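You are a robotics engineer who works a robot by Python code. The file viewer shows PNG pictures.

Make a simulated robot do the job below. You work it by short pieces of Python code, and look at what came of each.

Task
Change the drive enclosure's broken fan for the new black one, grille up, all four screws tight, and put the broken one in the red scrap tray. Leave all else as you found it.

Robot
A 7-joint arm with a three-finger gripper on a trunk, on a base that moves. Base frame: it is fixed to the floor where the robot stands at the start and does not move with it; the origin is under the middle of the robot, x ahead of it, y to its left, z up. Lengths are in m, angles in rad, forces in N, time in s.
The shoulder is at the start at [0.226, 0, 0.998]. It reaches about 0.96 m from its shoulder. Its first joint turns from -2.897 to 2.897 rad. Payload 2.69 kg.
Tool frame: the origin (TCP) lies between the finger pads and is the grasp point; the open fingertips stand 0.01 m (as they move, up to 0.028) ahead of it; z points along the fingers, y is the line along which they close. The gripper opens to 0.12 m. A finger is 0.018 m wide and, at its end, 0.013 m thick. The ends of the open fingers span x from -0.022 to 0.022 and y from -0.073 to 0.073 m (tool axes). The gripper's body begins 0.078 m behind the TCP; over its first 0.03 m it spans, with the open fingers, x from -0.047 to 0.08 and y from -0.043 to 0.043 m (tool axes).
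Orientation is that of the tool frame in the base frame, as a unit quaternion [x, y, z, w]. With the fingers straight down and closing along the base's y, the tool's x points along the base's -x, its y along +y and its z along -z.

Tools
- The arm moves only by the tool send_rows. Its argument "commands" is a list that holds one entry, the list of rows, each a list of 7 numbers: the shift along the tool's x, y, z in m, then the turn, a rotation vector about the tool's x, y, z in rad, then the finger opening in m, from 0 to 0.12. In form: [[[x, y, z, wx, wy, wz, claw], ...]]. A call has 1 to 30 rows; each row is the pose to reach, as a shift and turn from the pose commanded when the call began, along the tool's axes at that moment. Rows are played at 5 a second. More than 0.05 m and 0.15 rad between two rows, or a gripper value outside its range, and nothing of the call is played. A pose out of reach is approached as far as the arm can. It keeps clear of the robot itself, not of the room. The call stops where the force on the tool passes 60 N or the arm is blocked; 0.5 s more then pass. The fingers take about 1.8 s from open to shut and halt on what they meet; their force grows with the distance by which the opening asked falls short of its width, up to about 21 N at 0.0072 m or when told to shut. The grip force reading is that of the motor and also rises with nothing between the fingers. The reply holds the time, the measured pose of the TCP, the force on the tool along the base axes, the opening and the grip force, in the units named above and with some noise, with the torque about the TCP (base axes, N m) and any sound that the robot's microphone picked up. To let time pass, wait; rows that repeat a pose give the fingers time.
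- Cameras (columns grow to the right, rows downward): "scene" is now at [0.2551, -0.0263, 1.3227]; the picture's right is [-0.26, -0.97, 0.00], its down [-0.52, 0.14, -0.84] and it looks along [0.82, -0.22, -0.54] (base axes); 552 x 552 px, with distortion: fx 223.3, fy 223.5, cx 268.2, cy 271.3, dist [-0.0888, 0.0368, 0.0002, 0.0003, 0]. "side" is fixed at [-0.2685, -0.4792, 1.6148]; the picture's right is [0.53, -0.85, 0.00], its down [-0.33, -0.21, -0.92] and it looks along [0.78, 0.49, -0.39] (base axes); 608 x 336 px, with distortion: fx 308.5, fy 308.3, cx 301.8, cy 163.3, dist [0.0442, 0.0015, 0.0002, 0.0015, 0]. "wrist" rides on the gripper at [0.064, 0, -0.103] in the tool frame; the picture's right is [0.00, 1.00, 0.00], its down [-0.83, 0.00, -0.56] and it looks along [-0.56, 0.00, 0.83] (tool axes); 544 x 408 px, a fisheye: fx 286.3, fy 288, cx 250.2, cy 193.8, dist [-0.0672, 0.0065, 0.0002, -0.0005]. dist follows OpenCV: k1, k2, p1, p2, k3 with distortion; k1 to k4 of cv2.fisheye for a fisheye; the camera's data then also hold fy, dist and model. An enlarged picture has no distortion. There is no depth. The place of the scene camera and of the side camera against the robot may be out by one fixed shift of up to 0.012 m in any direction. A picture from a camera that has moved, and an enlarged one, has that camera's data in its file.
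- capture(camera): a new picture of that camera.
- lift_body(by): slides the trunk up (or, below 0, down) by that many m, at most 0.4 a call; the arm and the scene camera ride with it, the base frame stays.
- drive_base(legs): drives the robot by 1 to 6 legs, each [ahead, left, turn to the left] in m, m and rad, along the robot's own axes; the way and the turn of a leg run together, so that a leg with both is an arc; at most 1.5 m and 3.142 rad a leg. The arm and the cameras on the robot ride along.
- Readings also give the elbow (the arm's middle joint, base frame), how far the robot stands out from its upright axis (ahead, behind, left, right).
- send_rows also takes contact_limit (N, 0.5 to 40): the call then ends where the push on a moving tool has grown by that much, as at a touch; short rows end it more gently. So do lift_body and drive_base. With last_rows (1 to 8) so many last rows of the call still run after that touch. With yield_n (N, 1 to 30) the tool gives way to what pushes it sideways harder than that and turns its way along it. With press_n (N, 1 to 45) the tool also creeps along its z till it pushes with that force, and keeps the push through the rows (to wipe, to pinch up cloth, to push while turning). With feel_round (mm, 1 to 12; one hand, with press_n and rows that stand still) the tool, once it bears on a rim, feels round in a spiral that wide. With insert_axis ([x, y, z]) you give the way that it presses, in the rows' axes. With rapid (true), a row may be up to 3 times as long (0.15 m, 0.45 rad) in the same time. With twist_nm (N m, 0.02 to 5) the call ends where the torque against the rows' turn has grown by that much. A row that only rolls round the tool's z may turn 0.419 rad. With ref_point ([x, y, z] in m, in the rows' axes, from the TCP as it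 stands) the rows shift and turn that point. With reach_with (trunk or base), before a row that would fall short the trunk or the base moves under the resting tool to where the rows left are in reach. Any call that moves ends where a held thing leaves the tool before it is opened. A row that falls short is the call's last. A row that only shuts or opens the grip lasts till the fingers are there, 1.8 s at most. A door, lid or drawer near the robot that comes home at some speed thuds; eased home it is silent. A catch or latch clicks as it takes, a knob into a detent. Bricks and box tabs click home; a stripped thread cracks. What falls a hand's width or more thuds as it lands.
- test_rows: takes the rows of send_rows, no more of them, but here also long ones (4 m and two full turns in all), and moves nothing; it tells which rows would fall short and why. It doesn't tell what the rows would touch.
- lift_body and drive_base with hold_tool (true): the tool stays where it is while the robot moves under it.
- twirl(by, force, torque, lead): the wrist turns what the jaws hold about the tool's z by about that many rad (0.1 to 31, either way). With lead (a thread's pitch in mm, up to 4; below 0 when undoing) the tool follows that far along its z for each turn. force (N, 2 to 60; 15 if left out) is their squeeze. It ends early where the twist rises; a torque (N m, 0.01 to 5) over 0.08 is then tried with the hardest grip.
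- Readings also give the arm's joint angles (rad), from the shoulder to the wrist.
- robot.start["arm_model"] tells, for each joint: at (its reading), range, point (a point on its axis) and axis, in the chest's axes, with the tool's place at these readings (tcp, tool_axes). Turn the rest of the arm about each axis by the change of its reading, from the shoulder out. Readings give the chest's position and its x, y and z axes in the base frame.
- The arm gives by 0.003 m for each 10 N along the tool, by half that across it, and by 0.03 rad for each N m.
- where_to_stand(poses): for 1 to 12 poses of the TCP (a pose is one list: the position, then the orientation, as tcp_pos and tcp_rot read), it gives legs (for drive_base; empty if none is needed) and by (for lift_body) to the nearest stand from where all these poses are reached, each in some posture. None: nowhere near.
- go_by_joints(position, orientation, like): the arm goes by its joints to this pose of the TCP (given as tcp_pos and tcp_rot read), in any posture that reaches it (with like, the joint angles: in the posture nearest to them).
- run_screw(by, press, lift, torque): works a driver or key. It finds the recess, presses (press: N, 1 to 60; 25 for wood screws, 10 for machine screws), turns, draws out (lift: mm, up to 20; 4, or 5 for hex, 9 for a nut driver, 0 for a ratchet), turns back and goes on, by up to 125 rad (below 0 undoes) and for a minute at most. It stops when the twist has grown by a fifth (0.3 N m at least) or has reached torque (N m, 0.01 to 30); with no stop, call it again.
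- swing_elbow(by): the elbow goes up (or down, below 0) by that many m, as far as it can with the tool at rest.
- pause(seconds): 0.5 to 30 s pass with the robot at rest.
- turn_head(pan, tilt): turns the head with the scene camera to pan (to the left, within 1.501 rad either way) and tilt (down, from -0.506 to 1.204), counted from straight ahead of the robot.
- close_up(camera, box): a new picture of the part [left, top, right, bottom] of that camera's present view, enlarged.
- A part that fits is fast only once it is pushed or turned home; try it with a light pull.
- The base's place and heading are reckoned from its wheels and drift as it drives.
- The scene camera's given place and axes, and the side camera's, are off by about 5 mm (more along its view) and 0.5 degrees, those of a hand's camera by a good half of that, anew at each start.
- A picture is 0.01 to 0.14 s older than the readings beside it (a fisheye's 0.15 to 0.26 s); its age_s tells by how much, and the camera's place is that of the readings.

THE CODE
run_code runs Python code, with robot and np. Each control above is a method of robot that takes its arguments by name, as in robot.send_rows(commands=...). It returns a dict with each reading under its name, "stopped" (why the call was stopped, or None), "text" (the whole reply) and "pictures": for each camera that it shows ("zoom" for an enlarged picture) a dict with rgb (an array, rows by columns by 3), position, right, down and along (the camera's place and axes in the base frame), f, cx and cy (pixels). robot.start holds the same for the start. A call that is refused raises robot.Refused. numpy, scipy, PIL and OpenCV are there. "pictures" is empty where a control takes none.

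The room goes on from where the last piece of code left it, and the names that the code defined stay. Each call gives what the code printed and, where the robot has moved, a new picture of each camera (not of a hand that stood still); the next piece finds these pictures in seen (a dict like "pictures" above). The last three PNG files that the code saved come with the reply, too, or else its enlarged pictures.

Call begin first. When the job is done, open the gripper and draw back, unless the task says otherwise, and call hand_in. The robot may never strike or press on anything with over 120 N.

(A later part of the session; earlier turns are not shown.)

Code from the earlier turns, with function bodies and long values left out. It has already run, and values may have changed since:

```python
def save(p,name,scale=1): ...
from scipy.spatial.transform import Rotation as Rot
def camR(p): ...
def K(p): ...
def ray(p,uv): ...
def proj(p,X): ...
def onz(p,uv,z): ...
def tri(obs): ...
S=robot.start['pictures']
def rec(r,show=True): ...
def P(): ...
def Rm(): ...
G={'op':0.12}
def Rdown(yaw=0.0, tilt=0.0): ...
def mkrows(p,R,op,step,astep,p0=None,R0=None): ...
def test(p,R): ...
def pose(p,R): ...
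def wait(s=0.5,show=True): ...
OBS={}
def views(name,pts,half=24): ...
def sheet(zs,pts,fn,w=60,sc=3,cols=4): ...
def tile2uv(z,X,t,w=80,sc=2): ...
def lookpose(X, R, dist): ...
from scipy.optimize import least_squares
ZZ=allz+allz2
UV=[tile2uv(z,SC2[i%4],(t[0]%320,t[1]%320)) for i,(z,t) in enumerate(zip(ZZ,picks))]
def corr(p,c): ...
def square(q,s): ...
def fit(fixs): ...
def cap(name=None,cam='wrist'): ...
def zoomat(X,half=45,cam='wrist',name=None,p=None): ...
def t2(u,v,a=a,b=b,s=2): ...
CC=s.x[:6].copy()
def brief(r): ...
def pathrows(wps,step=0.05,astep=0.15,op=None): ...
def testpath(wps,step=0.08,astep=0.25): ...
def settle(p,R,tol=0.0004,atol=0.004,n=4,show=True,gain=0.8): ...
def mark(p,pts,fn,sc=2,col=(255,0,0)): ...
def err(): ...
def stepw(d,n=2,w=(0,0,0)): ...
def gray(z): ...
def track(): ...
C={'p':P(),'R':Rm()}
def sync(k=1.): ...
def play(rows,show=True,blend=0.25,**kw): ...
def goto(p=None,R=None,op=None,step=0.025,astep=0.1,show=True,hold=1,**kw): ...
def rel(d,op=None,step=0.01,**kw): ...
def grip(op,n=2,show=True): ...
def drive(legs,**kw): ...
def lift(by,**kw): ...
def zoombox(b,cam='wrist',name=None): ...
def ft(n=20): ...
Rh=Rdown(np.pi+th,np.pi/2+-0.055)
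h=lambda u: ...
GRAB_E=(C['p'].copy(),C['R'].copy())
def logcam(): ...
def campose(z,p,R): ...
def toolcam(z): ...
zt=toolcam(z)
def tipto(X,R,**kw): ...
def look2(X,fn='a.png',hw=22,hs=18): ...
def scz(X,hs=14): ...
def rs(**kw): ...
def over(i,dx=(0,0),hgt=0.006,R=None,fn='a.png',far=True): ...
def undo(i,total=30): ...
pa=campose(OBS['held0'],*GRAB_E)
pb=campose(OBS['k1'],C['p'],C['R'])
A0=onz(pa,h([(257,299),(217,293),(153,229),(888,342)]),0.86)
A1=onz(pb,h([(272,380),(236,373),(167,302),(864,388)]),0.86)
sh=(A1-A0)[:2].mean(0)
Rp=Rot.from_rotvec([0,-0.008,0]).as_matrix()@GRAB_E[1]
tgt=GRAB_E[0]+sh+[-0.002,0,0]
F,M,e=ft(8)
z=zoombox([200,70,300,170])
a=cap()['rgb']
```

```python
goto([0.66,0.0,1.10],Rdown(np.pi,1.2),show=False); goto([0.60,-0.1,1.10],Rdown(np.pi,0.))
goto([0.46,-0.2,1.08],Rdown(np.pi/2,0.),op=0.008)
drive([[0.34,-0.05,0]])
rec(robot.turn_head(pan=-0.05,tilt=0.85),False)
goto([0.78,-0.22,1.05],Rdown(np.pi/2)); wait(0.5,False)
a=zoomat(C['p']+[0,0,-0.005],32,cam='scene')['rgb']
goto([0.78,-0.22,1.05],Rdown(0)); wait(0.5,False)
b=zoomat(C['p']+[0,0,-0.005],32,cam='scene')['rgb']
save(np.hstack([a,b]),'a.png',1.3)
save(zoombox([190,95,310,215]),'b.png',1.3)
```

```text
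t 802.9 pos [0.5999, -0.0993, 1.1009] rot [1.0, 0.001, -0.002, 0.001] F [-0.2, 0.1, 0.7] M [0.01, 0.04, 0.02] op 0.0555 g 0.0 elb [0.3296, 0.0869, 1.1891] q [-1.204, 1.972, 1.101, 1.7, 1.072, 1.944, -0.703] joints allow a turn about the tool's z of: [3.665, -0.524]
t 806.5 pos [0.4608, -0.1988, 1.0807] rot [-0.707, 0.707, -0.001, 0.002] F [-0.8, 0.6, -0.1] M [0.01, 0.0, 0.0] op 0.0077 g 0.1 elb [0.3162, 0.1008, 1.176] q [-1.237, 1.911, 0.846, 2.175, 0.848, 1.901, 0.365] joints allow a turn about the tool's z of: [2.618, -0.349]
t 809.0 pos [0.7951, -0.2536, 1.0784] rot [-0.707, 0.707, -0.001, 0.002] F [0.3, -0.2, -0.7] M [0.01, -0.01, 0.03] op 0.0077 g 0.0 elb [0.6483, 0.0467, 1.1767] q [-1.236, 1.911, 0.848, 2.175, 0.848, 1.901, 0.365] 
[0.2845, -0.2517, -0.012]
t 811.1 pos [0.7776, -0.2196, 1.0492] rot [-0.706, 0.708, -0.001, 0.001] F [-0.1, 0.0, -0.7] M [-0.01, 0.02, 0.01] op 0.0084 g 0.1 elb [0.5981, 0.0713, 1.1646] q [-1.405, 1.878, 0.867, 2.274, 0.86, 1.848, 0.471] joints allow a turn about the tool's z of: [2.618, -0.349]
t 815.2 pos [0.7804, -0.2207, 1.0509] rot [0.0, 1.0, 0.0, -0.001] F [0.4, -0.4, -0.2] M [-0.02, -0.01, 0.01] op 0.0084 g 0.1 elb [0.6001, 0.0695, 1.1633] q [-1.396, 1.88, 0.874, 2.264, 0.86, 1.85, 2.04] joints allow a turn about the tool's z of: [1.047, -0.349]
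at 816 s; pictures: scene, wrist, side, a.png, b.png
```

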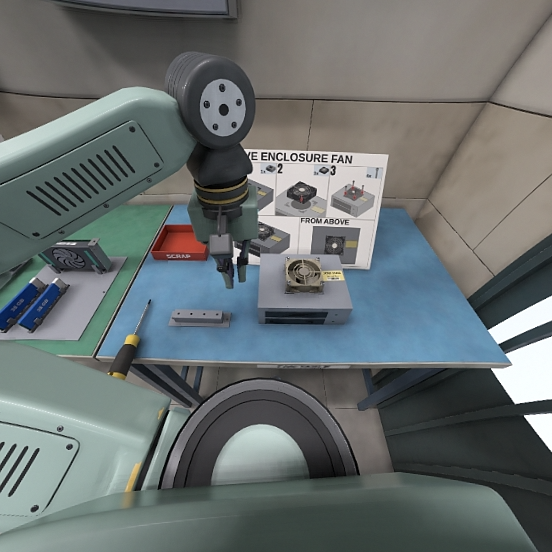

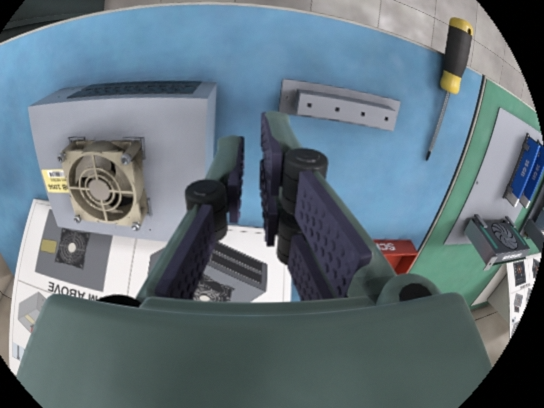

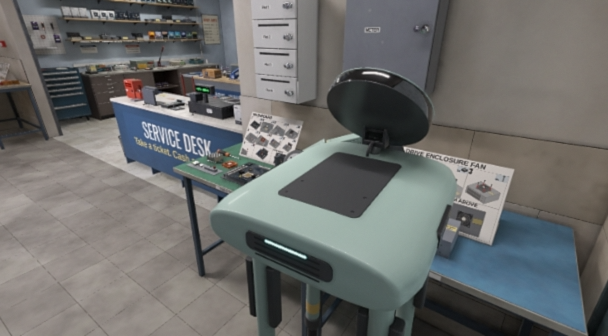

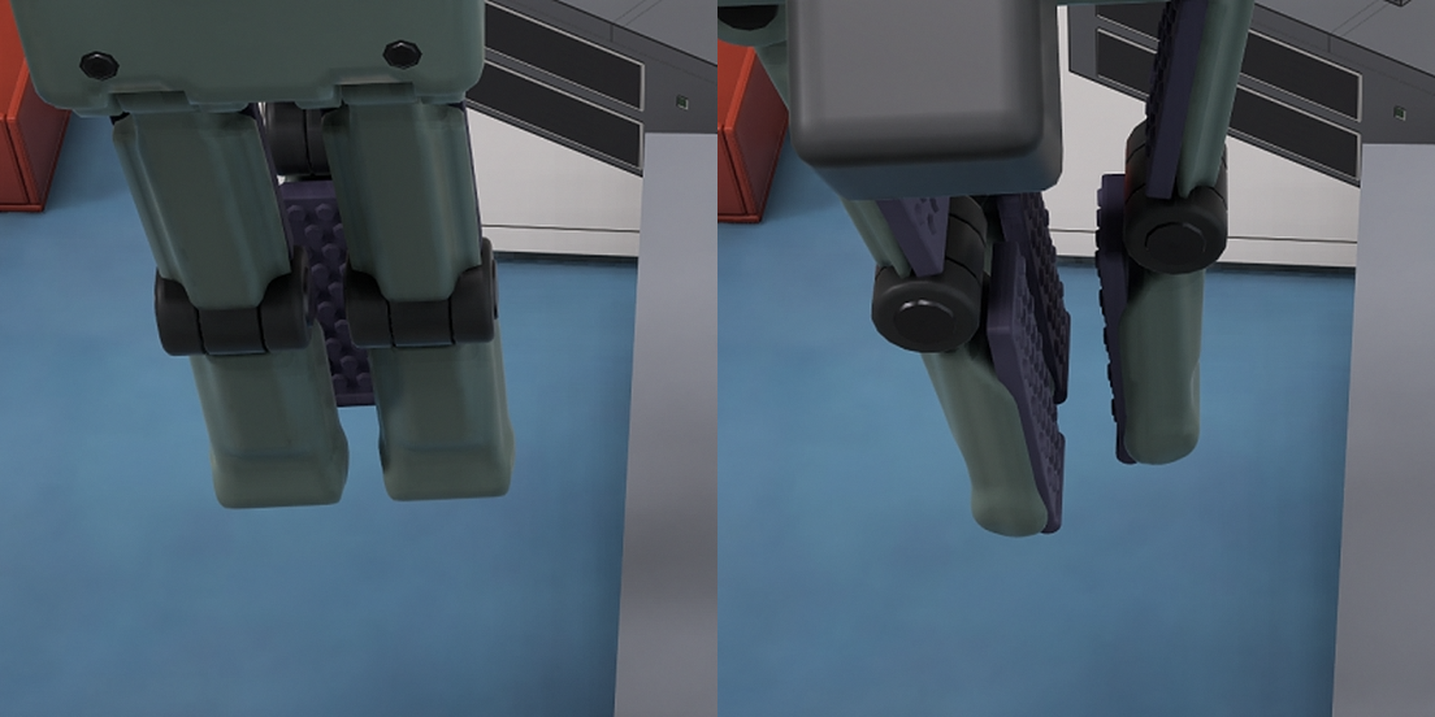

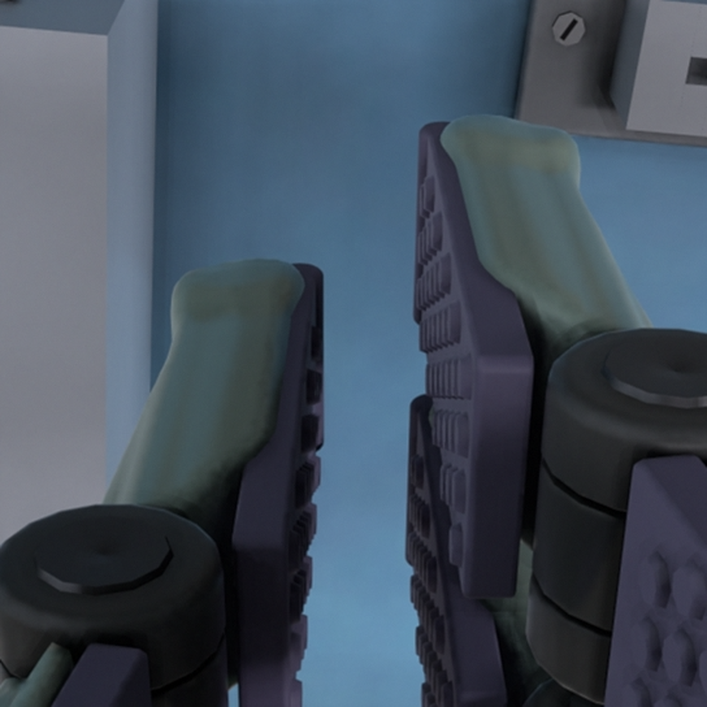

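```python
zf=toolcam(zoombox([190,95,310,215])); 
for n,u in [('pairA top',(419,124)),('pairA bot',(414,320)),('pairB top',(411,399)),('pairB bot',(406,560)),('single top',(324,267)),('single bot',(325,446))]:
    print(n,onz(zf,(np.array(u)+.5)/1.3-.5,0.0275)*1000)
ctr=np.array([0.848,-0.36,0.9665])
def snap(name,X,half):
    wait(0.5,False)
    p=campose(robot.capture(camera='wrist')['pictures']['wrist'],C['p'],C['R'])
    u=proj(p,X); b=[int(v) for v in (max(0,u[0]-half),max(0,u[1]-half),min(544,u[0]+half),min(408,u[1]+half))]
    z=campose(robot.close_up(camera='wrist',box=b)['pictures']['zoom'],C['p'],C['R']); OBS[name]=z
    return z
goto(ctr+[0.0,0,0.075],Rdown(0),op=0.12); z=snap('m1',ctr,80); save(z,'a.png',2)
goto(ctr+[0.0,0,0.075],Rdown(np.pi/2),astep=0.14,show=False); goto(ctr+[0.0,0,0.075],Rdown(np.pi),astep=0.14); z=snap('m2',ctr,80); save(z,'b.png',2)
```

```text
pairA top [21.3485  5.0959 27.5   ]
pairA bot [ 2.8192  5.1611 27.5   ]
pairB top [-5.4485  5.0947 27.5   ]
pairB bot [-23.9747   5.0612  27.5   ]
single top [ 8.0508 -3.2831 27.5   ]
single bot [-10.6527  -3.2649  27.5   ]
t 817.7 pos [0.8469, -0.36, 1.0424] rot [-0.002, 1.0, 0.001, 0.001] F [-0.7, -0.2, -0.2] M [-0.05, 0.0, -0.01] op 0.1196 g 0.0 elb [0.7407, -0.0264, 1.1944] q [-0.895, 1.979, 1.087, 2.079, 0.974, 1.752, 1.782] joints allow a turn about the tool's z of: [1.222, -4.887]
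t 824.0 pos [0.8494, -0.3599, 1.042] rot [1.0, 0.003, 0.0, 0.0] F [-0.1, 0.4, -0.5] M [0.02, 0.0, -0.01] op 0.1196 g 0.0 elb [0.7342, -0.0248, 1.204] q [-0.918, 2.016, 1.101, 2.07, 0.951, 1.723, -1.326] joints allow a turn about the tool's z of: [4.363, -1.745]
at 825 s; pictures: scene, wrist, side, a.png, b.png
```

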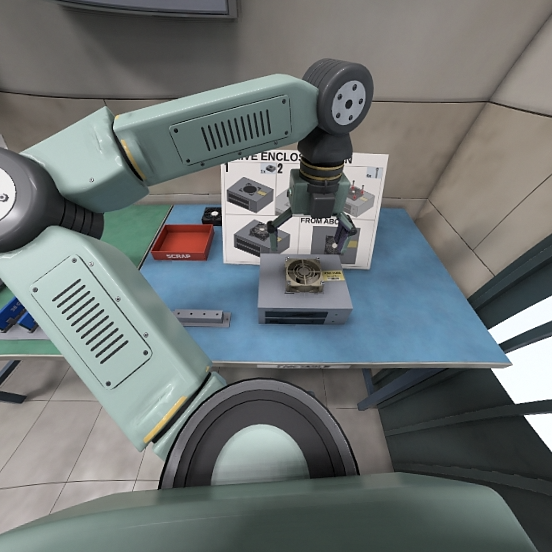

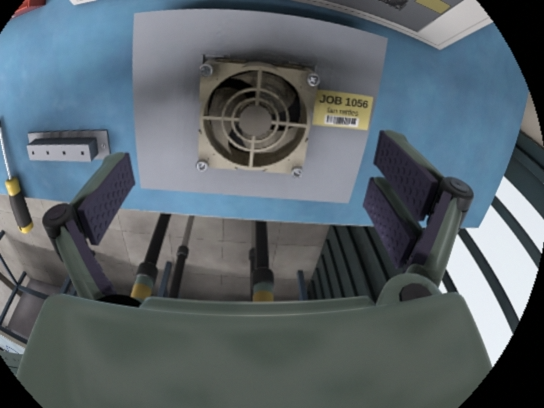

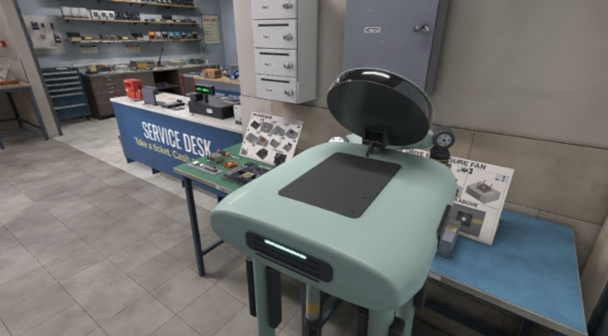

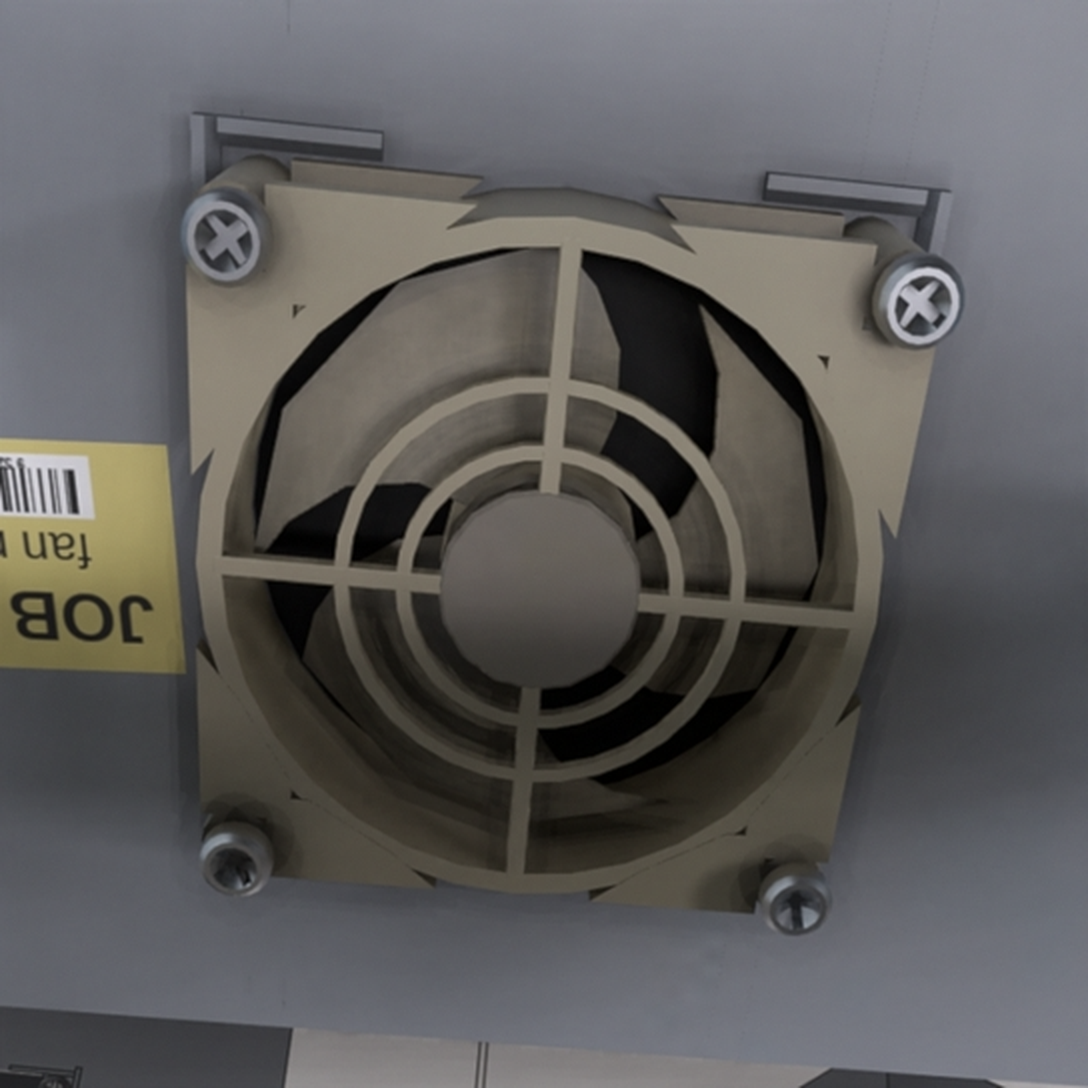

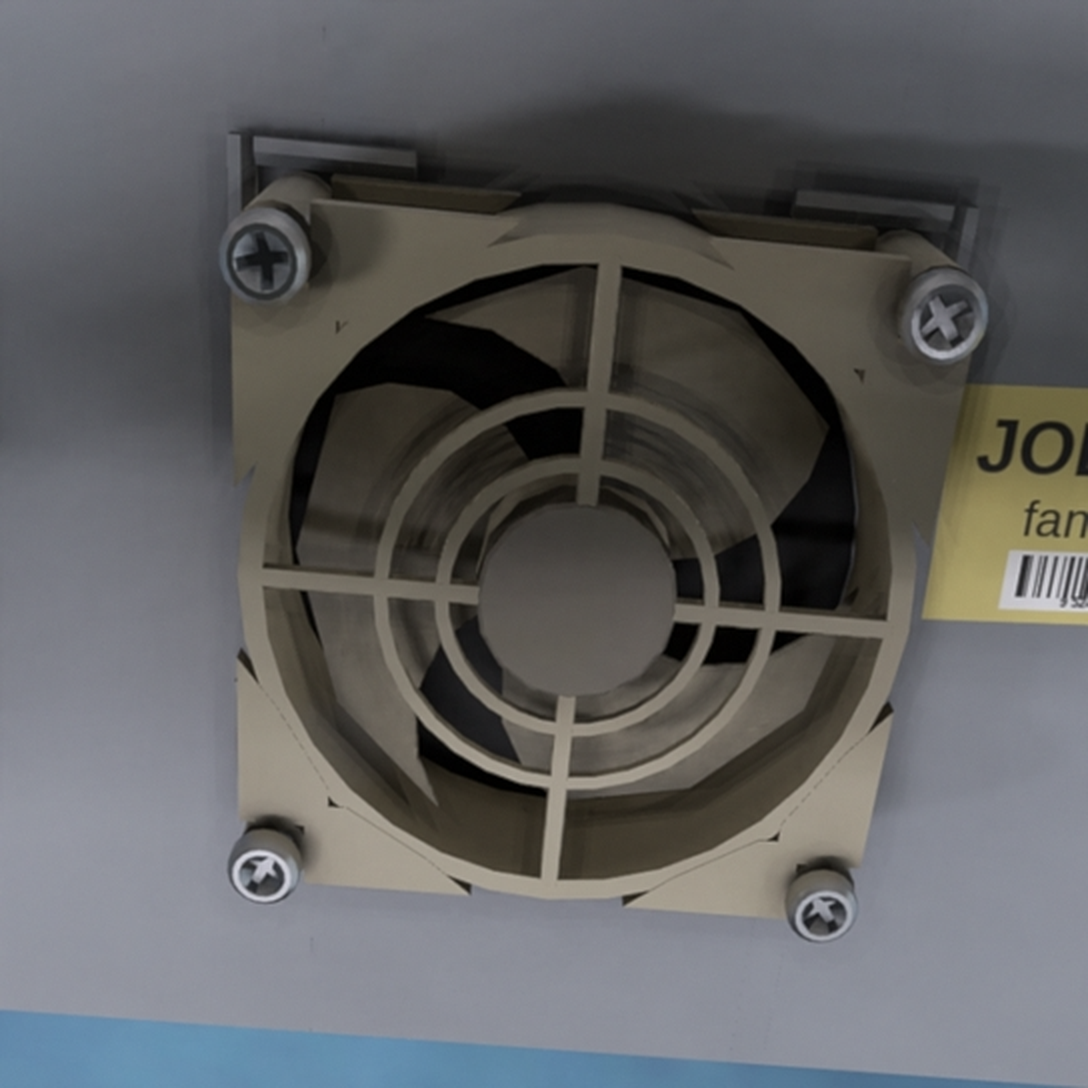

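```python
def uncorr(z,c):
    q=dict(z); R2=camR(z); R=R2@Rot.from_rotvec(c[3:6]).as_matrix().T
    q['right'],q['down'],q['along']=R.T; q['position']=z['position']-R@c[:3]; return q
CC0=CC.copy()
m1=uncorr(OBS['m1'],CC0); m2=uncorr(OBS['m2'],CC0); h1=uncorr(OBS['h1'],CC0); zf0=uncorr(zf,CC0); zt0=uncorr(zt,CC0)
um1=h([(222,240),(922,306),(235,869),(797,908)]); um2=h([(823,914),(261,875),(944,323),(261,261)])
uh1=h([(815,370),(743,919),(274,318),(268,880)])
uf=(np.array([(419,124),(414,320),(411,399),(406,560),(324,267),(325,446)])+.5)/1.3-.5
XF=np.array([[22,4.2],[4,4.2],[-4,4.2],[-22,4.2],[9,-4.2],[-9,-4.2]])/1000
def res(x):
    c=x[:6]; X=square(x[6:10],x[10]); out=[]; D=x[23:].reshape(-1,6)
    for k in range(9):
        for i in range(4): out.append((proj(corr(corr(ZZ[4*k+i],c),D[k]),X[i])-UV[4*k+i])/1.2)
        out.append(D[k]/np.array([5e-4]*3+[2e-3]*3))
    X2=square(np.r_[x[11:13],x[8],x[13]],x[10]); out.append((proj(corr(corr(h1,c),D[9]),X2)-uh1).ravel()/0.7); out.append(D[9]/np.array([7e-4]*3+[2e-3]*3))
    X3=square(x[14:18],x[10])
    for k,(m,u) in enumerate([(m1,um1),(m2,um2)]):
        out.append((proj(corr(corr(m,c),D[10+k]),X3)-u).ravel()/1.5); out.append(D[10+k]/np.array([4e-4]*3+[1.5e-3]*3))
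    out.append((proj(corr(zf0,c),np.c_[XF,np.full(6,x[18])])-uf).ravel()/2.); out.append([(x[18]-0.0275)/0.0007])
    out.append((proj(corr(zt0,c),[0.0001,-0.0021,x[19]])-h((539,835)))/2.5); out.append([(x[19]-0.184)/0.002])
    out.append(c/np.array([.003]*3+[.006]*3)); out.append(x[20:23])
    return np.concatenate(out)
x0=np.r_[CC0,0.8464,-0.3551,0.9638,-0.073,0.071,0.848,-0.36,-0.075,0.848,-0.36,0.9665,-0.08,0.0275,0.184,0,0,0,np.zeros(72)]
s=least_squares(res,x0,x_scale=0.001); print(s.cost); print(s.x[:20]); print(np.sqrt(np.diag(np.linalg.inv(s.jac.T@s.jac)))[:20])
CC=s.x[:6].copy(); SCR=square(s.x[14:18],s.x[10]); print(SCR)
for i in range(4): print(tri([(corr(m1,CC),um1[i]),(corr(m2,CC),um2[i])]))
print(onz(corr(zf0,CC),uf,s.x[18])*1000)
print('head dia',np.linalg.norm(np.diff(onz(corr(m1,CC),h([(872,300),(964,302)]),0.965),axis=0)))
```

```text
39.59442489728849
[-0.0025  0.0026 -0.0016  0.0065  0.0056 -0.0034  0.8463 -0.3551  0.9626 -0.0683  0.0706  0.8486 -0.3592 -0.0711  0.8468 -0.3616  0.9653 -0.0753  0.0269
  0.1829]
[0.0003 0.0004 0.0009 0.0014 0.0023 0.003  0.0002 0.0002 0.0006 0.0035 0.0003 0.001  0.001  0.0044 0.0004 0.0004 0.0008 0.0044 0.0006 0.0017]
[[ 0.8089 -0.3941  0.9653]
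 [ 0.8143 -0.3237  0.9653]
 [ 0.8793 -0.3994  0.9653]
 [ 0.8846 -0.3291  0.9653]]
(array([ 0.8095, -0.3941,  0.9659]), [array([-1.6,  0.1]), array([-1.3, -0.1])])
(array([ 0.8147, -0.3237,  0.9668]), [array([-3.3,  0. ]), array([-2.7,  0.3])])
(array([ 0.8793, -0.3989,  0.9676]), [array([-1.2,  0.2]), array([-1.5, -0. ])])
(array([ 0.8842, -0.3297,  0.9673]), [array([-1.9, -0.1]), array([-2.4,  0.1])])
[[ 21.944    4.0988  26.8515]
 [  3.9781   4.2412  26.8515]
 [ -4.0379   4.2122  26.8515]
 [-21.9986   4.2589  26.8515]
 [  9.0153  -3.9697  26.8515]
 [ -9.118   -3.8717  26.8515]]
head dia 0.009466855933901881
at 825 s; pictures: none, as the robot has not moved
```

```python
goto([0.85,-0.2,1.07],Rdown(np.pi),show=False)
goto([0.98,-0.04,1.07],Rdown(np.pi,0.2))
goto([1.10,-0.04,1.02],Rdown(np.pi,0.45))
z=snap('n1',[1.17,-0.1,0.88],125); save(z,'a.png',2)
```

```text
t 829.0 pos [0.9804, -0.0415, 1.0704] rot [0.995, -0.004, 0.098, 0.0] F [-0.8, -1.3, -0.1] M [-0.03, -0.05, -0.02] op 0.1196 g 0.1 elb [0.6276, 0.0705, 1.1459] q [-1.34, 1.847, 1.117, 1.639, 1.325, 1.806, -0.415] joints allow a turn about the tool's z of: [3.316, -1.745]
t 830.6 pos [1.1002, -0.0385, 1.0193] rot [0.975, -0.002, 0.221, 0.001] F [-0.5, -0.3, 0.1] M [0.03, 0.0, -0.01] op 0.1196 g 0.1 elb [0.6726, 0.0574, 1.1065] q [-1.208, 1.74, 1.229, 1.536, 1.569, 1.501, -0.374] joints allow a turn about the tool's z of: [3.316, -2.618]
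at 831 s; pictures: scene, wrist, side, a.png
```

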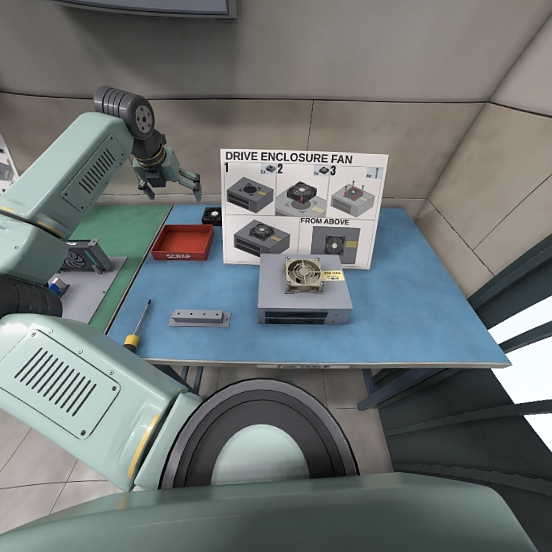

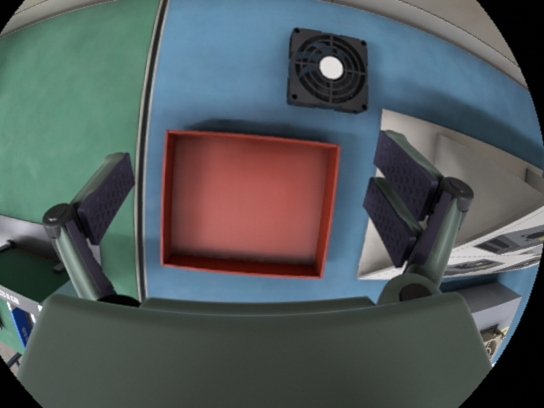

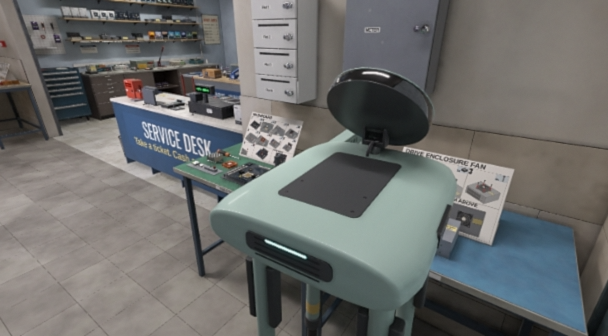

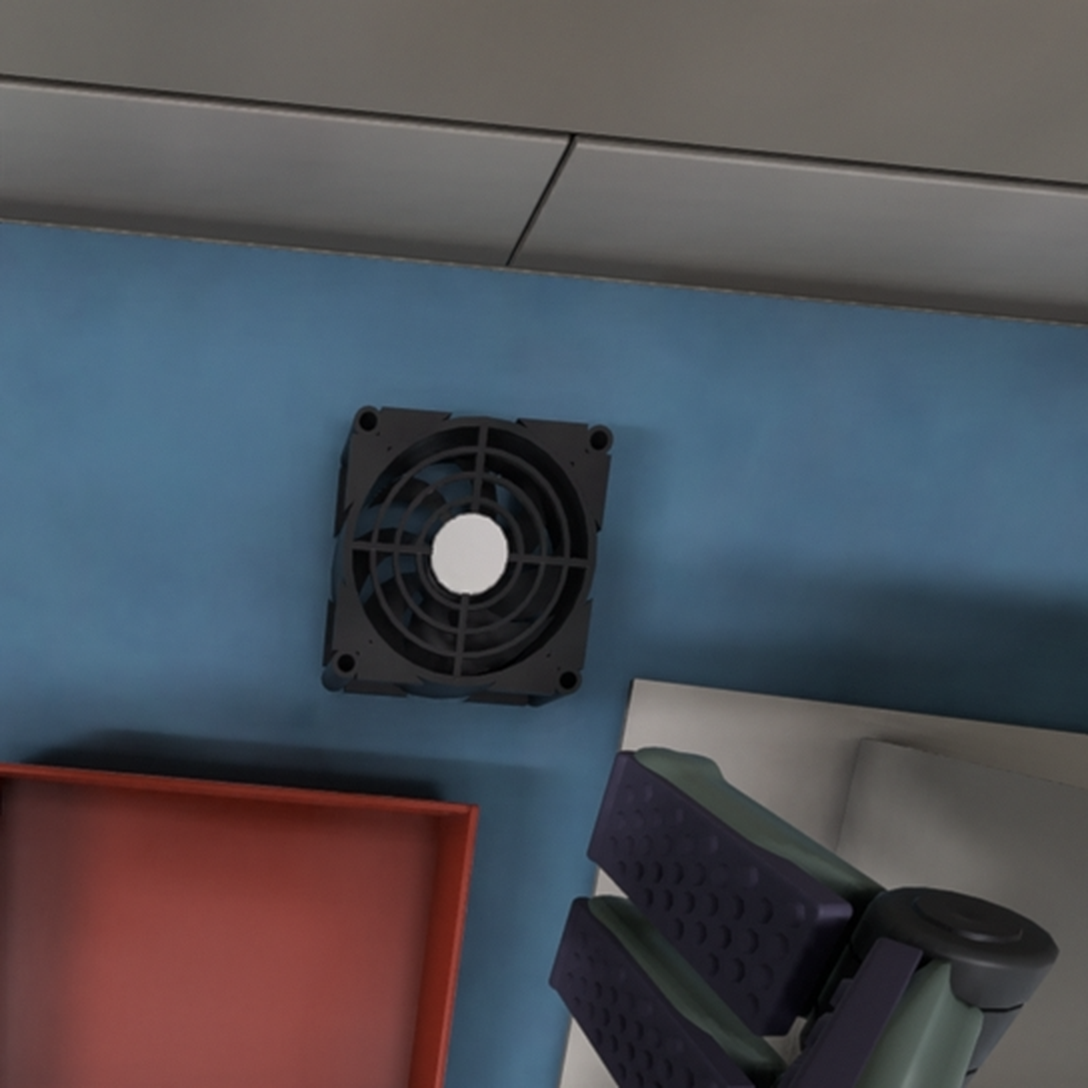

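```python
z=OBS['n1']; NH=onz(z,h([(568,680),(346,663),(601,439),(367,419)]),0.885); print(NH,NH.mean(0),[np.linalg.norm(NH[a]-NH[b]) for a,b in [(0,1),(2,3),(0,2),(1,3)]])
d=(NH[2]+NH[3]-NH[0]-NH[1]); d2=(NH[1]+NH[3]-NH[0]-NH[2]); nyaw=(np.arctan2(d[1],d[0])+np.arctan2(d2[1],d2[0])-np.pi/2)/2; print(nyaw)
print('sign foot',onz(z,h((634,680)),0.862),'table back',onz(z,h((510,267)),0.86))
pw=campose(robot.capture(camera='wrist')['pictures']['wrist'],C['p'],C['R'])
TR=onz(pw,[(167,130),(340,145),(323,277),(161,266)],0.894); print(TR,TR.mean(0))
ps=cap(cam='scene'); print('sign TL',tri([(ps,(220,149)),(S['side'],(422.5,147))]), 'rack check',onz(ps,(178,315),0.886))
NF=NH.mean(0)
Rn=Rdown(1.5*np.pi+nyaw)
testpath([([1.10,-0.04,1.0],Rdown(np.pi+0.7,0.1)),([NF[0],NF[1],0.97],Rn),([NF[0],NF[1],0.89],Rn)],0.04,0.12)
```

```text
[[ 1.1612 -0.15    0.885 ]
 [ 1.1657 -0.0799  0.885 ]
 [ 1.2317 -0.1553  0.885 ]
 [ 1.2365 -0.0842  0.885 ]] [ 1.1988 -0.1174  0.885 ] [np.float64(0.07028399860640516), np.float64(0.07135339756553277), np.float64(0.0707440730988343), np.float64(0.0709676313418768)]
-0.06684378013262515
sign foot [ 1.1659 -0.1828  0.862 ] table back [ 1.2947 -0.1335  0.86  ]
[[ 1.134   0.0355  0.894 ]
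 [ 1.1219 -0.1206  0.894 ]
 [ 0.9959 -0.1113  0.894 ]
 [ 1.0061  0.0466  0.894 ]] [ 1.0645 -0.0374  0.894 ]
sign TL (array([2.839 , 0.0558, 0.5497]), [array([ 0.3, -2. ]), array([-0.9,  1.6])]) rack check [ 0.8022 -0.069   0.886 ]
[7, 14, 16] every row is in reach
at 831 s; pictures: scene, wrist, side
```

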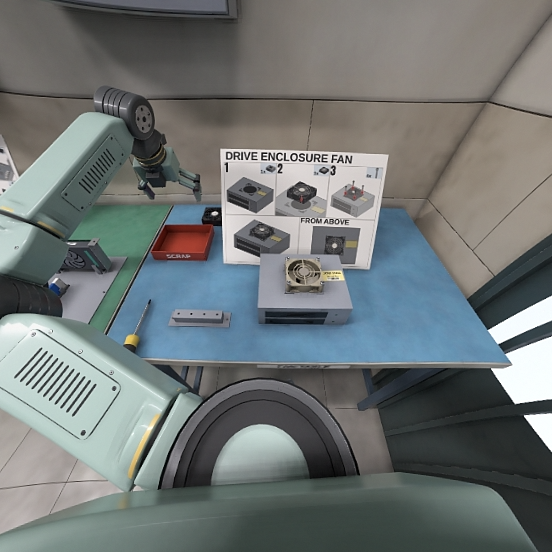

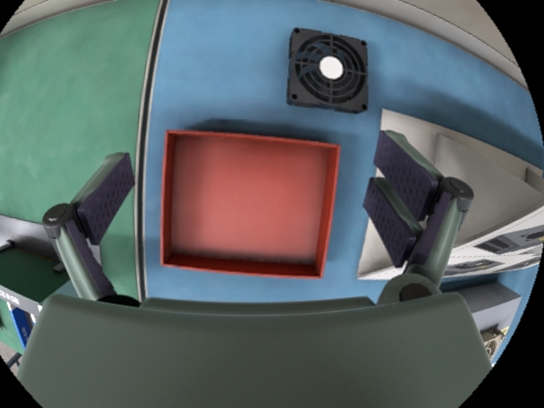

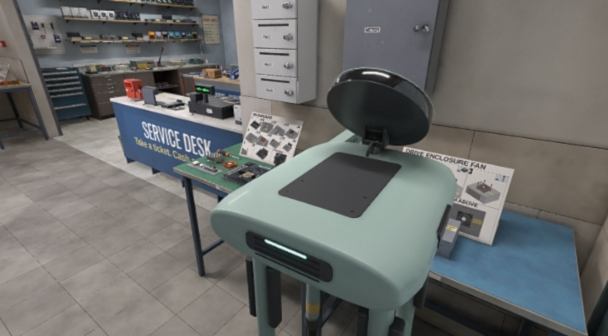

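```python
FC=SCR.mean(0); fyaw=-0.074; print(FC)
Rf=Rdown(np.pi+fyaw)
goto([0.95,-0.05,1.05],Rdown(np.pi),show=False)
goto([FC[0],FC[1]+0.1,1.03],Rf,op=0.1,show=False)
goto([FC[0],FC[1],1.01],Rf,show=False)
goto([FC[0],FC[1],0.9625],Rf,step=0.004,contact_limit=3); wait(0.5,False)
save(zoomat(FC+[0,0.003,0.0],45,cam='scene'),'a.png',1.5)
```

```text
[ 0.8468 -0.3616  0.9653]
t 839.9 pos [0.8474, -0.3618, 0.9626] rot [0.999, -0.037, -0.002, 0.0] F [-0.1, 0.3, 0.1] M [0.0, 0.02, -0.01] op 0.0997 g 0.1 elb [0.7438, -0.0186, 1.1733] q [-0.916, 1.946, 1.253, 2.206, 1.082, 1.587, -1.295] joints allow a turn about the tool's z of: [4.363, -1.745]
at 840 s; pictures: scene, wrist, side, a.png
```

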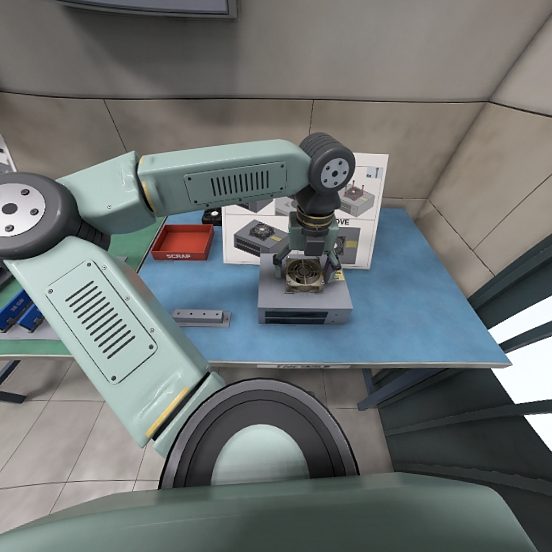

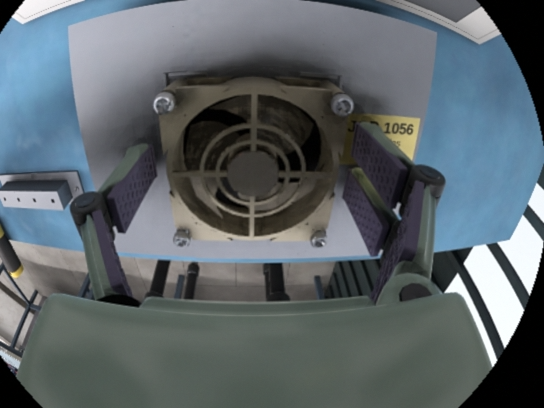

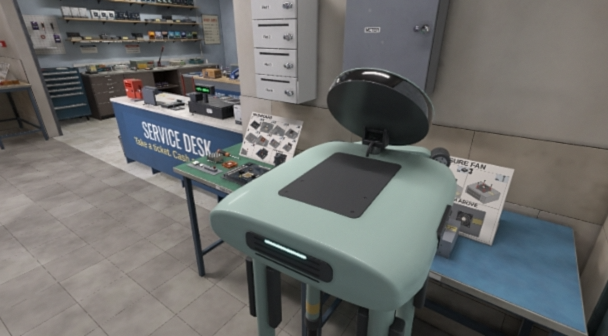

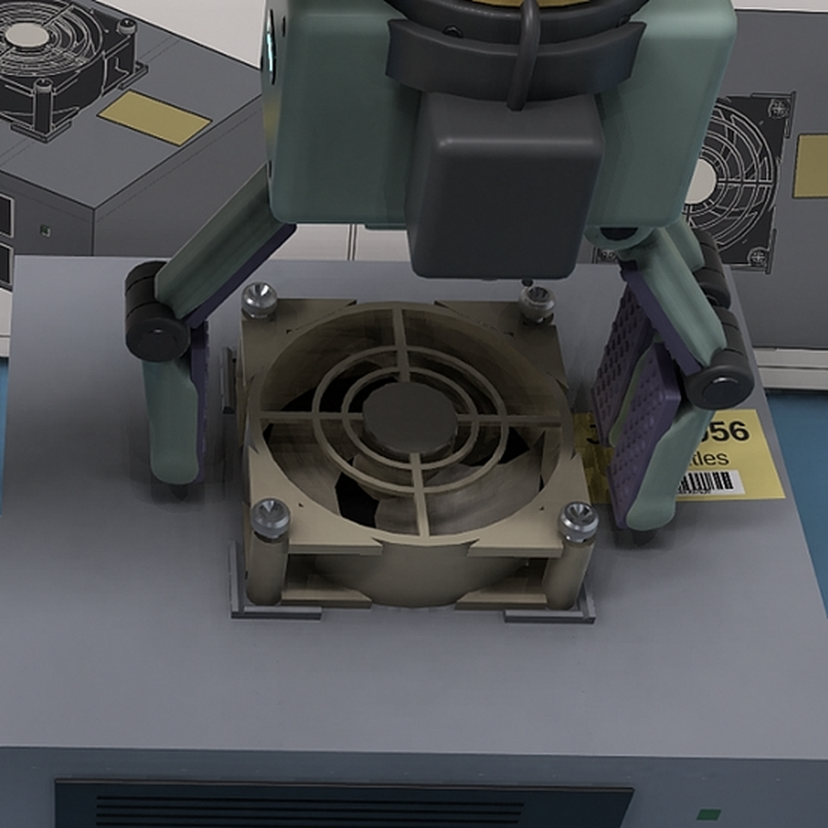

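```python
play([[0,0,0,0,0,0,o] for o in [0.09,0.085,0.08,0.072,0.072,0.072]],blend=0); G['op']=0.072
OLD_GRAB=(C['p'].copy(),C['R'].copy()); OBS['oldgrab']=zoombox([140,60,370,270])
r=rel([0,0,0.015],step=0.001,contact_limit=4)
wait(1.0)
save(zoomat(FC+[0,0.003,0.0],45,cam='scene'),'a.png',1.5)
```

```text
t 842.6 pos [0.8473, -0.3617, 0.9629] rot [0.999, -0.036, 0.003, 0.0] F [0.6, -0.2, 0.5] M [-0.08, 0.02, -0.01] op 0.0799 g 20.2 elb [0.7461, -0.014, 1.1761] q [-0.92, 1.948, 1.25, 2.211, 1.086, 1.585, -1.299] mean force: [0.11, -0.06, 0.12] | joints allow a turn about the tool's z of: [4.363, -1.745]
t 846.2 pos [0.8486, -0.36, 0.978] rot [0.999, -0.036, 0.003, 0.0] F [0.4, -0.8, -1.4] M [-0.04, -0.03, 0.0] op 0.0799 g 19.9 elb [0.739, -0.0166, 1.1805] q [-0.925, 1.963, 1.216, 2.187, 1.054, 1.609, -1.285] joints allow a turn about the tool's z of: [4.363, -1.745]
t 847.2 pos [0.8485, -0.3601, 0.9778] rot [0.999, -0.036, 0.003, 0.0] F [0.2, -0.2, -0.3] M [-0.04, 0.0, 0.02] op 0.0799 g 20.3 elb [0.739, -0.0166, 1.1805] q [-0.925, 1.963, 1.216, 2.187, 1.054, 1.609, -1.285] mean force: [-0.46, 0.0, -0.99]
at 847 s; pictures: scene, wrist, side, a.png
```

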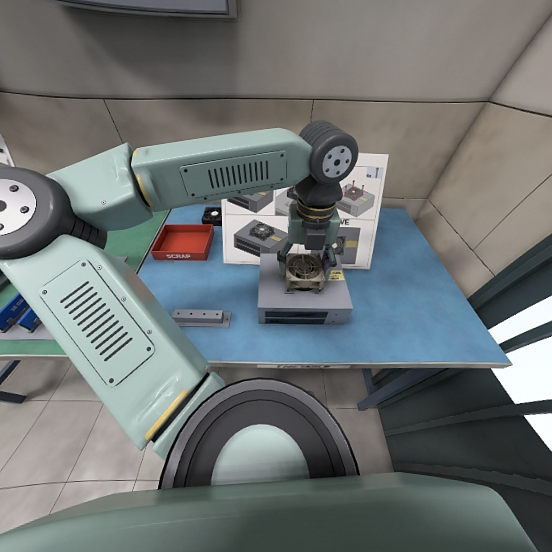

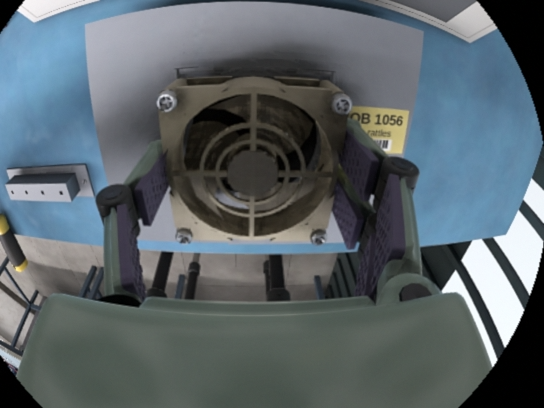

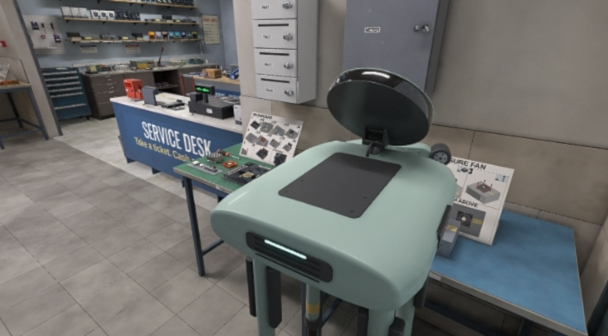

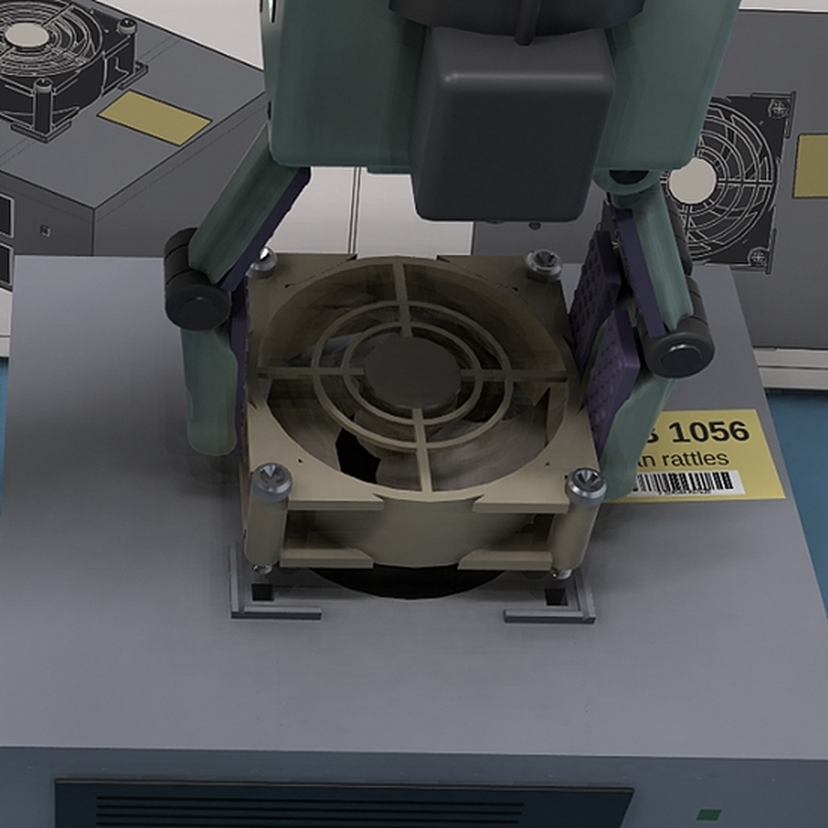

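```python
rel([0,0,0.03],show=False)
PARK=np.array([0.895,-0.10])
goto([FC[0]+0.01,-0.2,1.005],Rf,step=0.02,show=False)
goto([PARK[0],PARK[1],1.0],Rf,step=0.02,show=False)
goto([PARK[0],PARK[1],0.905],Rf,step=0.012)
r=goto([PARK[0],PARK[1],0.884],Rf,step=0.001,contact_limit=3)
wait(1.0)
save(zoomat(np.r_[PARK,0.885],45,cam='scene'),'a.png',1.5)
```

```text
t 854.3 pos [0.8938, -0.0988, 0.9025] rot [0.999, -0.038, 0.0, 0.0] F [0.5, -0.2, -2.0] M [0.02, 0.02, 0.01] op 0.0799 g 20.0 elb [0.5912, 0.0926, 1.0992] q [-1.464, 1.728, 1.377, 2.082, 1.337, 1.662, -0.585] joints allow a turn about the tool's z of: [3.491, -2.269]
t 858.6 pos [0.8954, -0.1003, 0.8877] rot [0.999, -0.038, 0.001, 0.0] F [-0.7, 0.1, 0.6] M [-0.03, -0.09, 0.01] op 0.0799 g 20.2 elb [0.5913, 0.0916, 1.0895] q [-1.464, 1.71, 1.407, 2.096, 1.367, 1.639, -0.593] joints allow a turn about the tool's z of: [3.491, -2.443] | stopped in row 19: the force on the tool changed by as much as was asked; the commanded pose now lies on the row's line, as far along as the tool got
t 859.6 pos [0.8954, -0.1003, 0.8877] rot [0.999, -0.038, 0.0, 0.0] F [0.2, 0.5, 0.7] M [0.0, -0.01, 0.01] op 0.0799 g 20.2 elb [0.5913, 0.0916, 1.0895] q [-1.464, 1.71, 1.407, 2.096, 1.367, 1.639, -0.593] mean force: [0.14, 0.2, 0.24]
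at 860 s; pictures: scene, wrist, side, a.png
```

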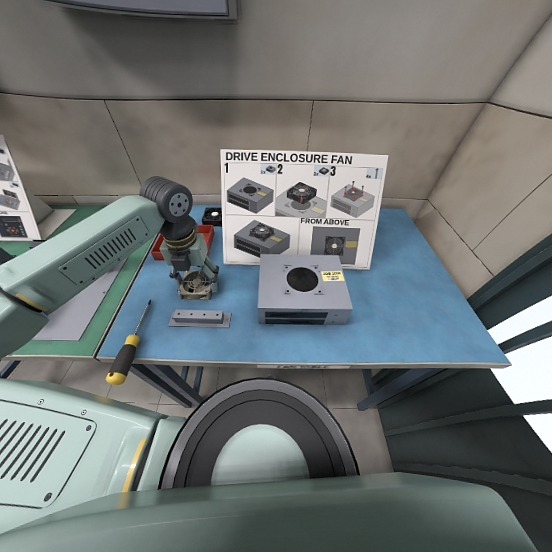

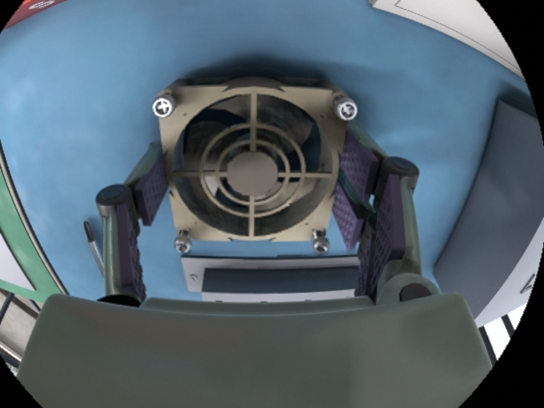

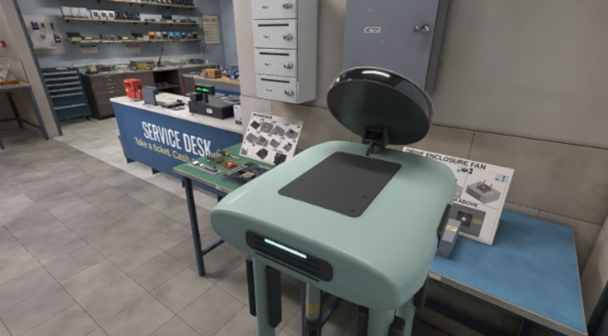

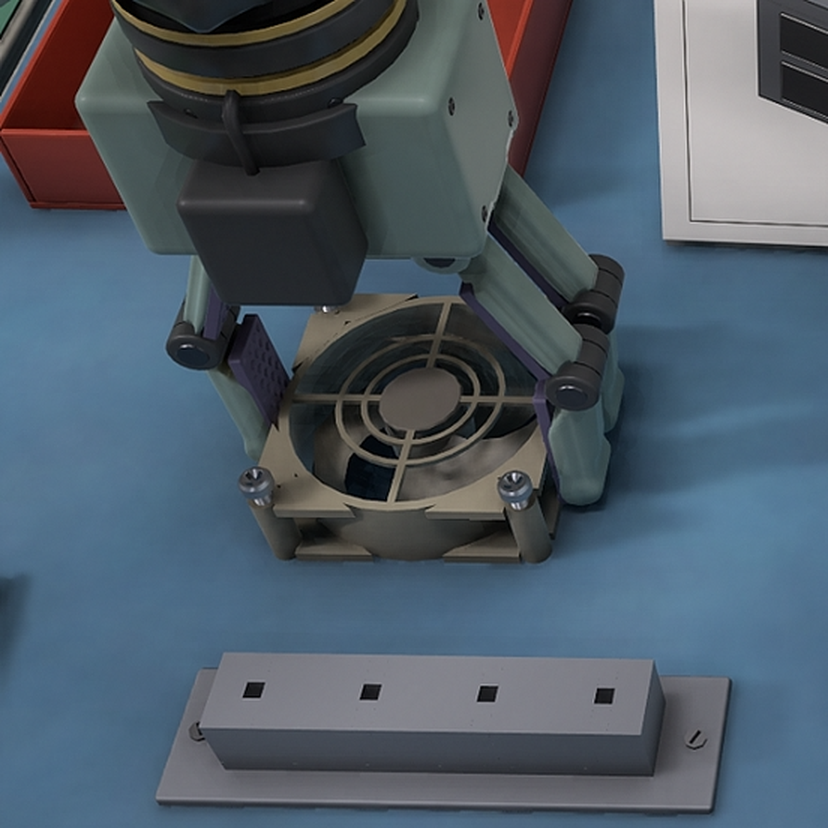

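```python
PARK_POSE=(C['p'].copy(),C['R'].copy())
play([[0,0,0,0,0,0,o] for o in [0.078,0.083,0.09,0.1,0.1]],blend=0,show=False); G['op']=0.1
rel([0,0,0.12],step=0.015,show=False)
goto([FC[0]+0.025,FC[1],1.01],Rdown(np.pi+fyaw,0.25)); z=snap('seat1',[FC[0],FC[1],0.9335],85); save(z,'a.png',2)
```

```text
t 866.2 pos [0.8707, -0.3625, 1.0099] rot [0.992, -0.035, 0.123, 0.003] F [-0.8, -0.2, -0.2] M [-0.01, 0.01, 0.02] op 0.0996 g 0.1 elb [0.7398, -0.0114, 1.178] q [-0.934, 1.934, 1.091, 2.238, 1.232, 1.642, -1.351] joints allow a turn about the tool's z of: [4.363, -1.745]
at 867 s; pictures: scene, wrist, side, a.png
```

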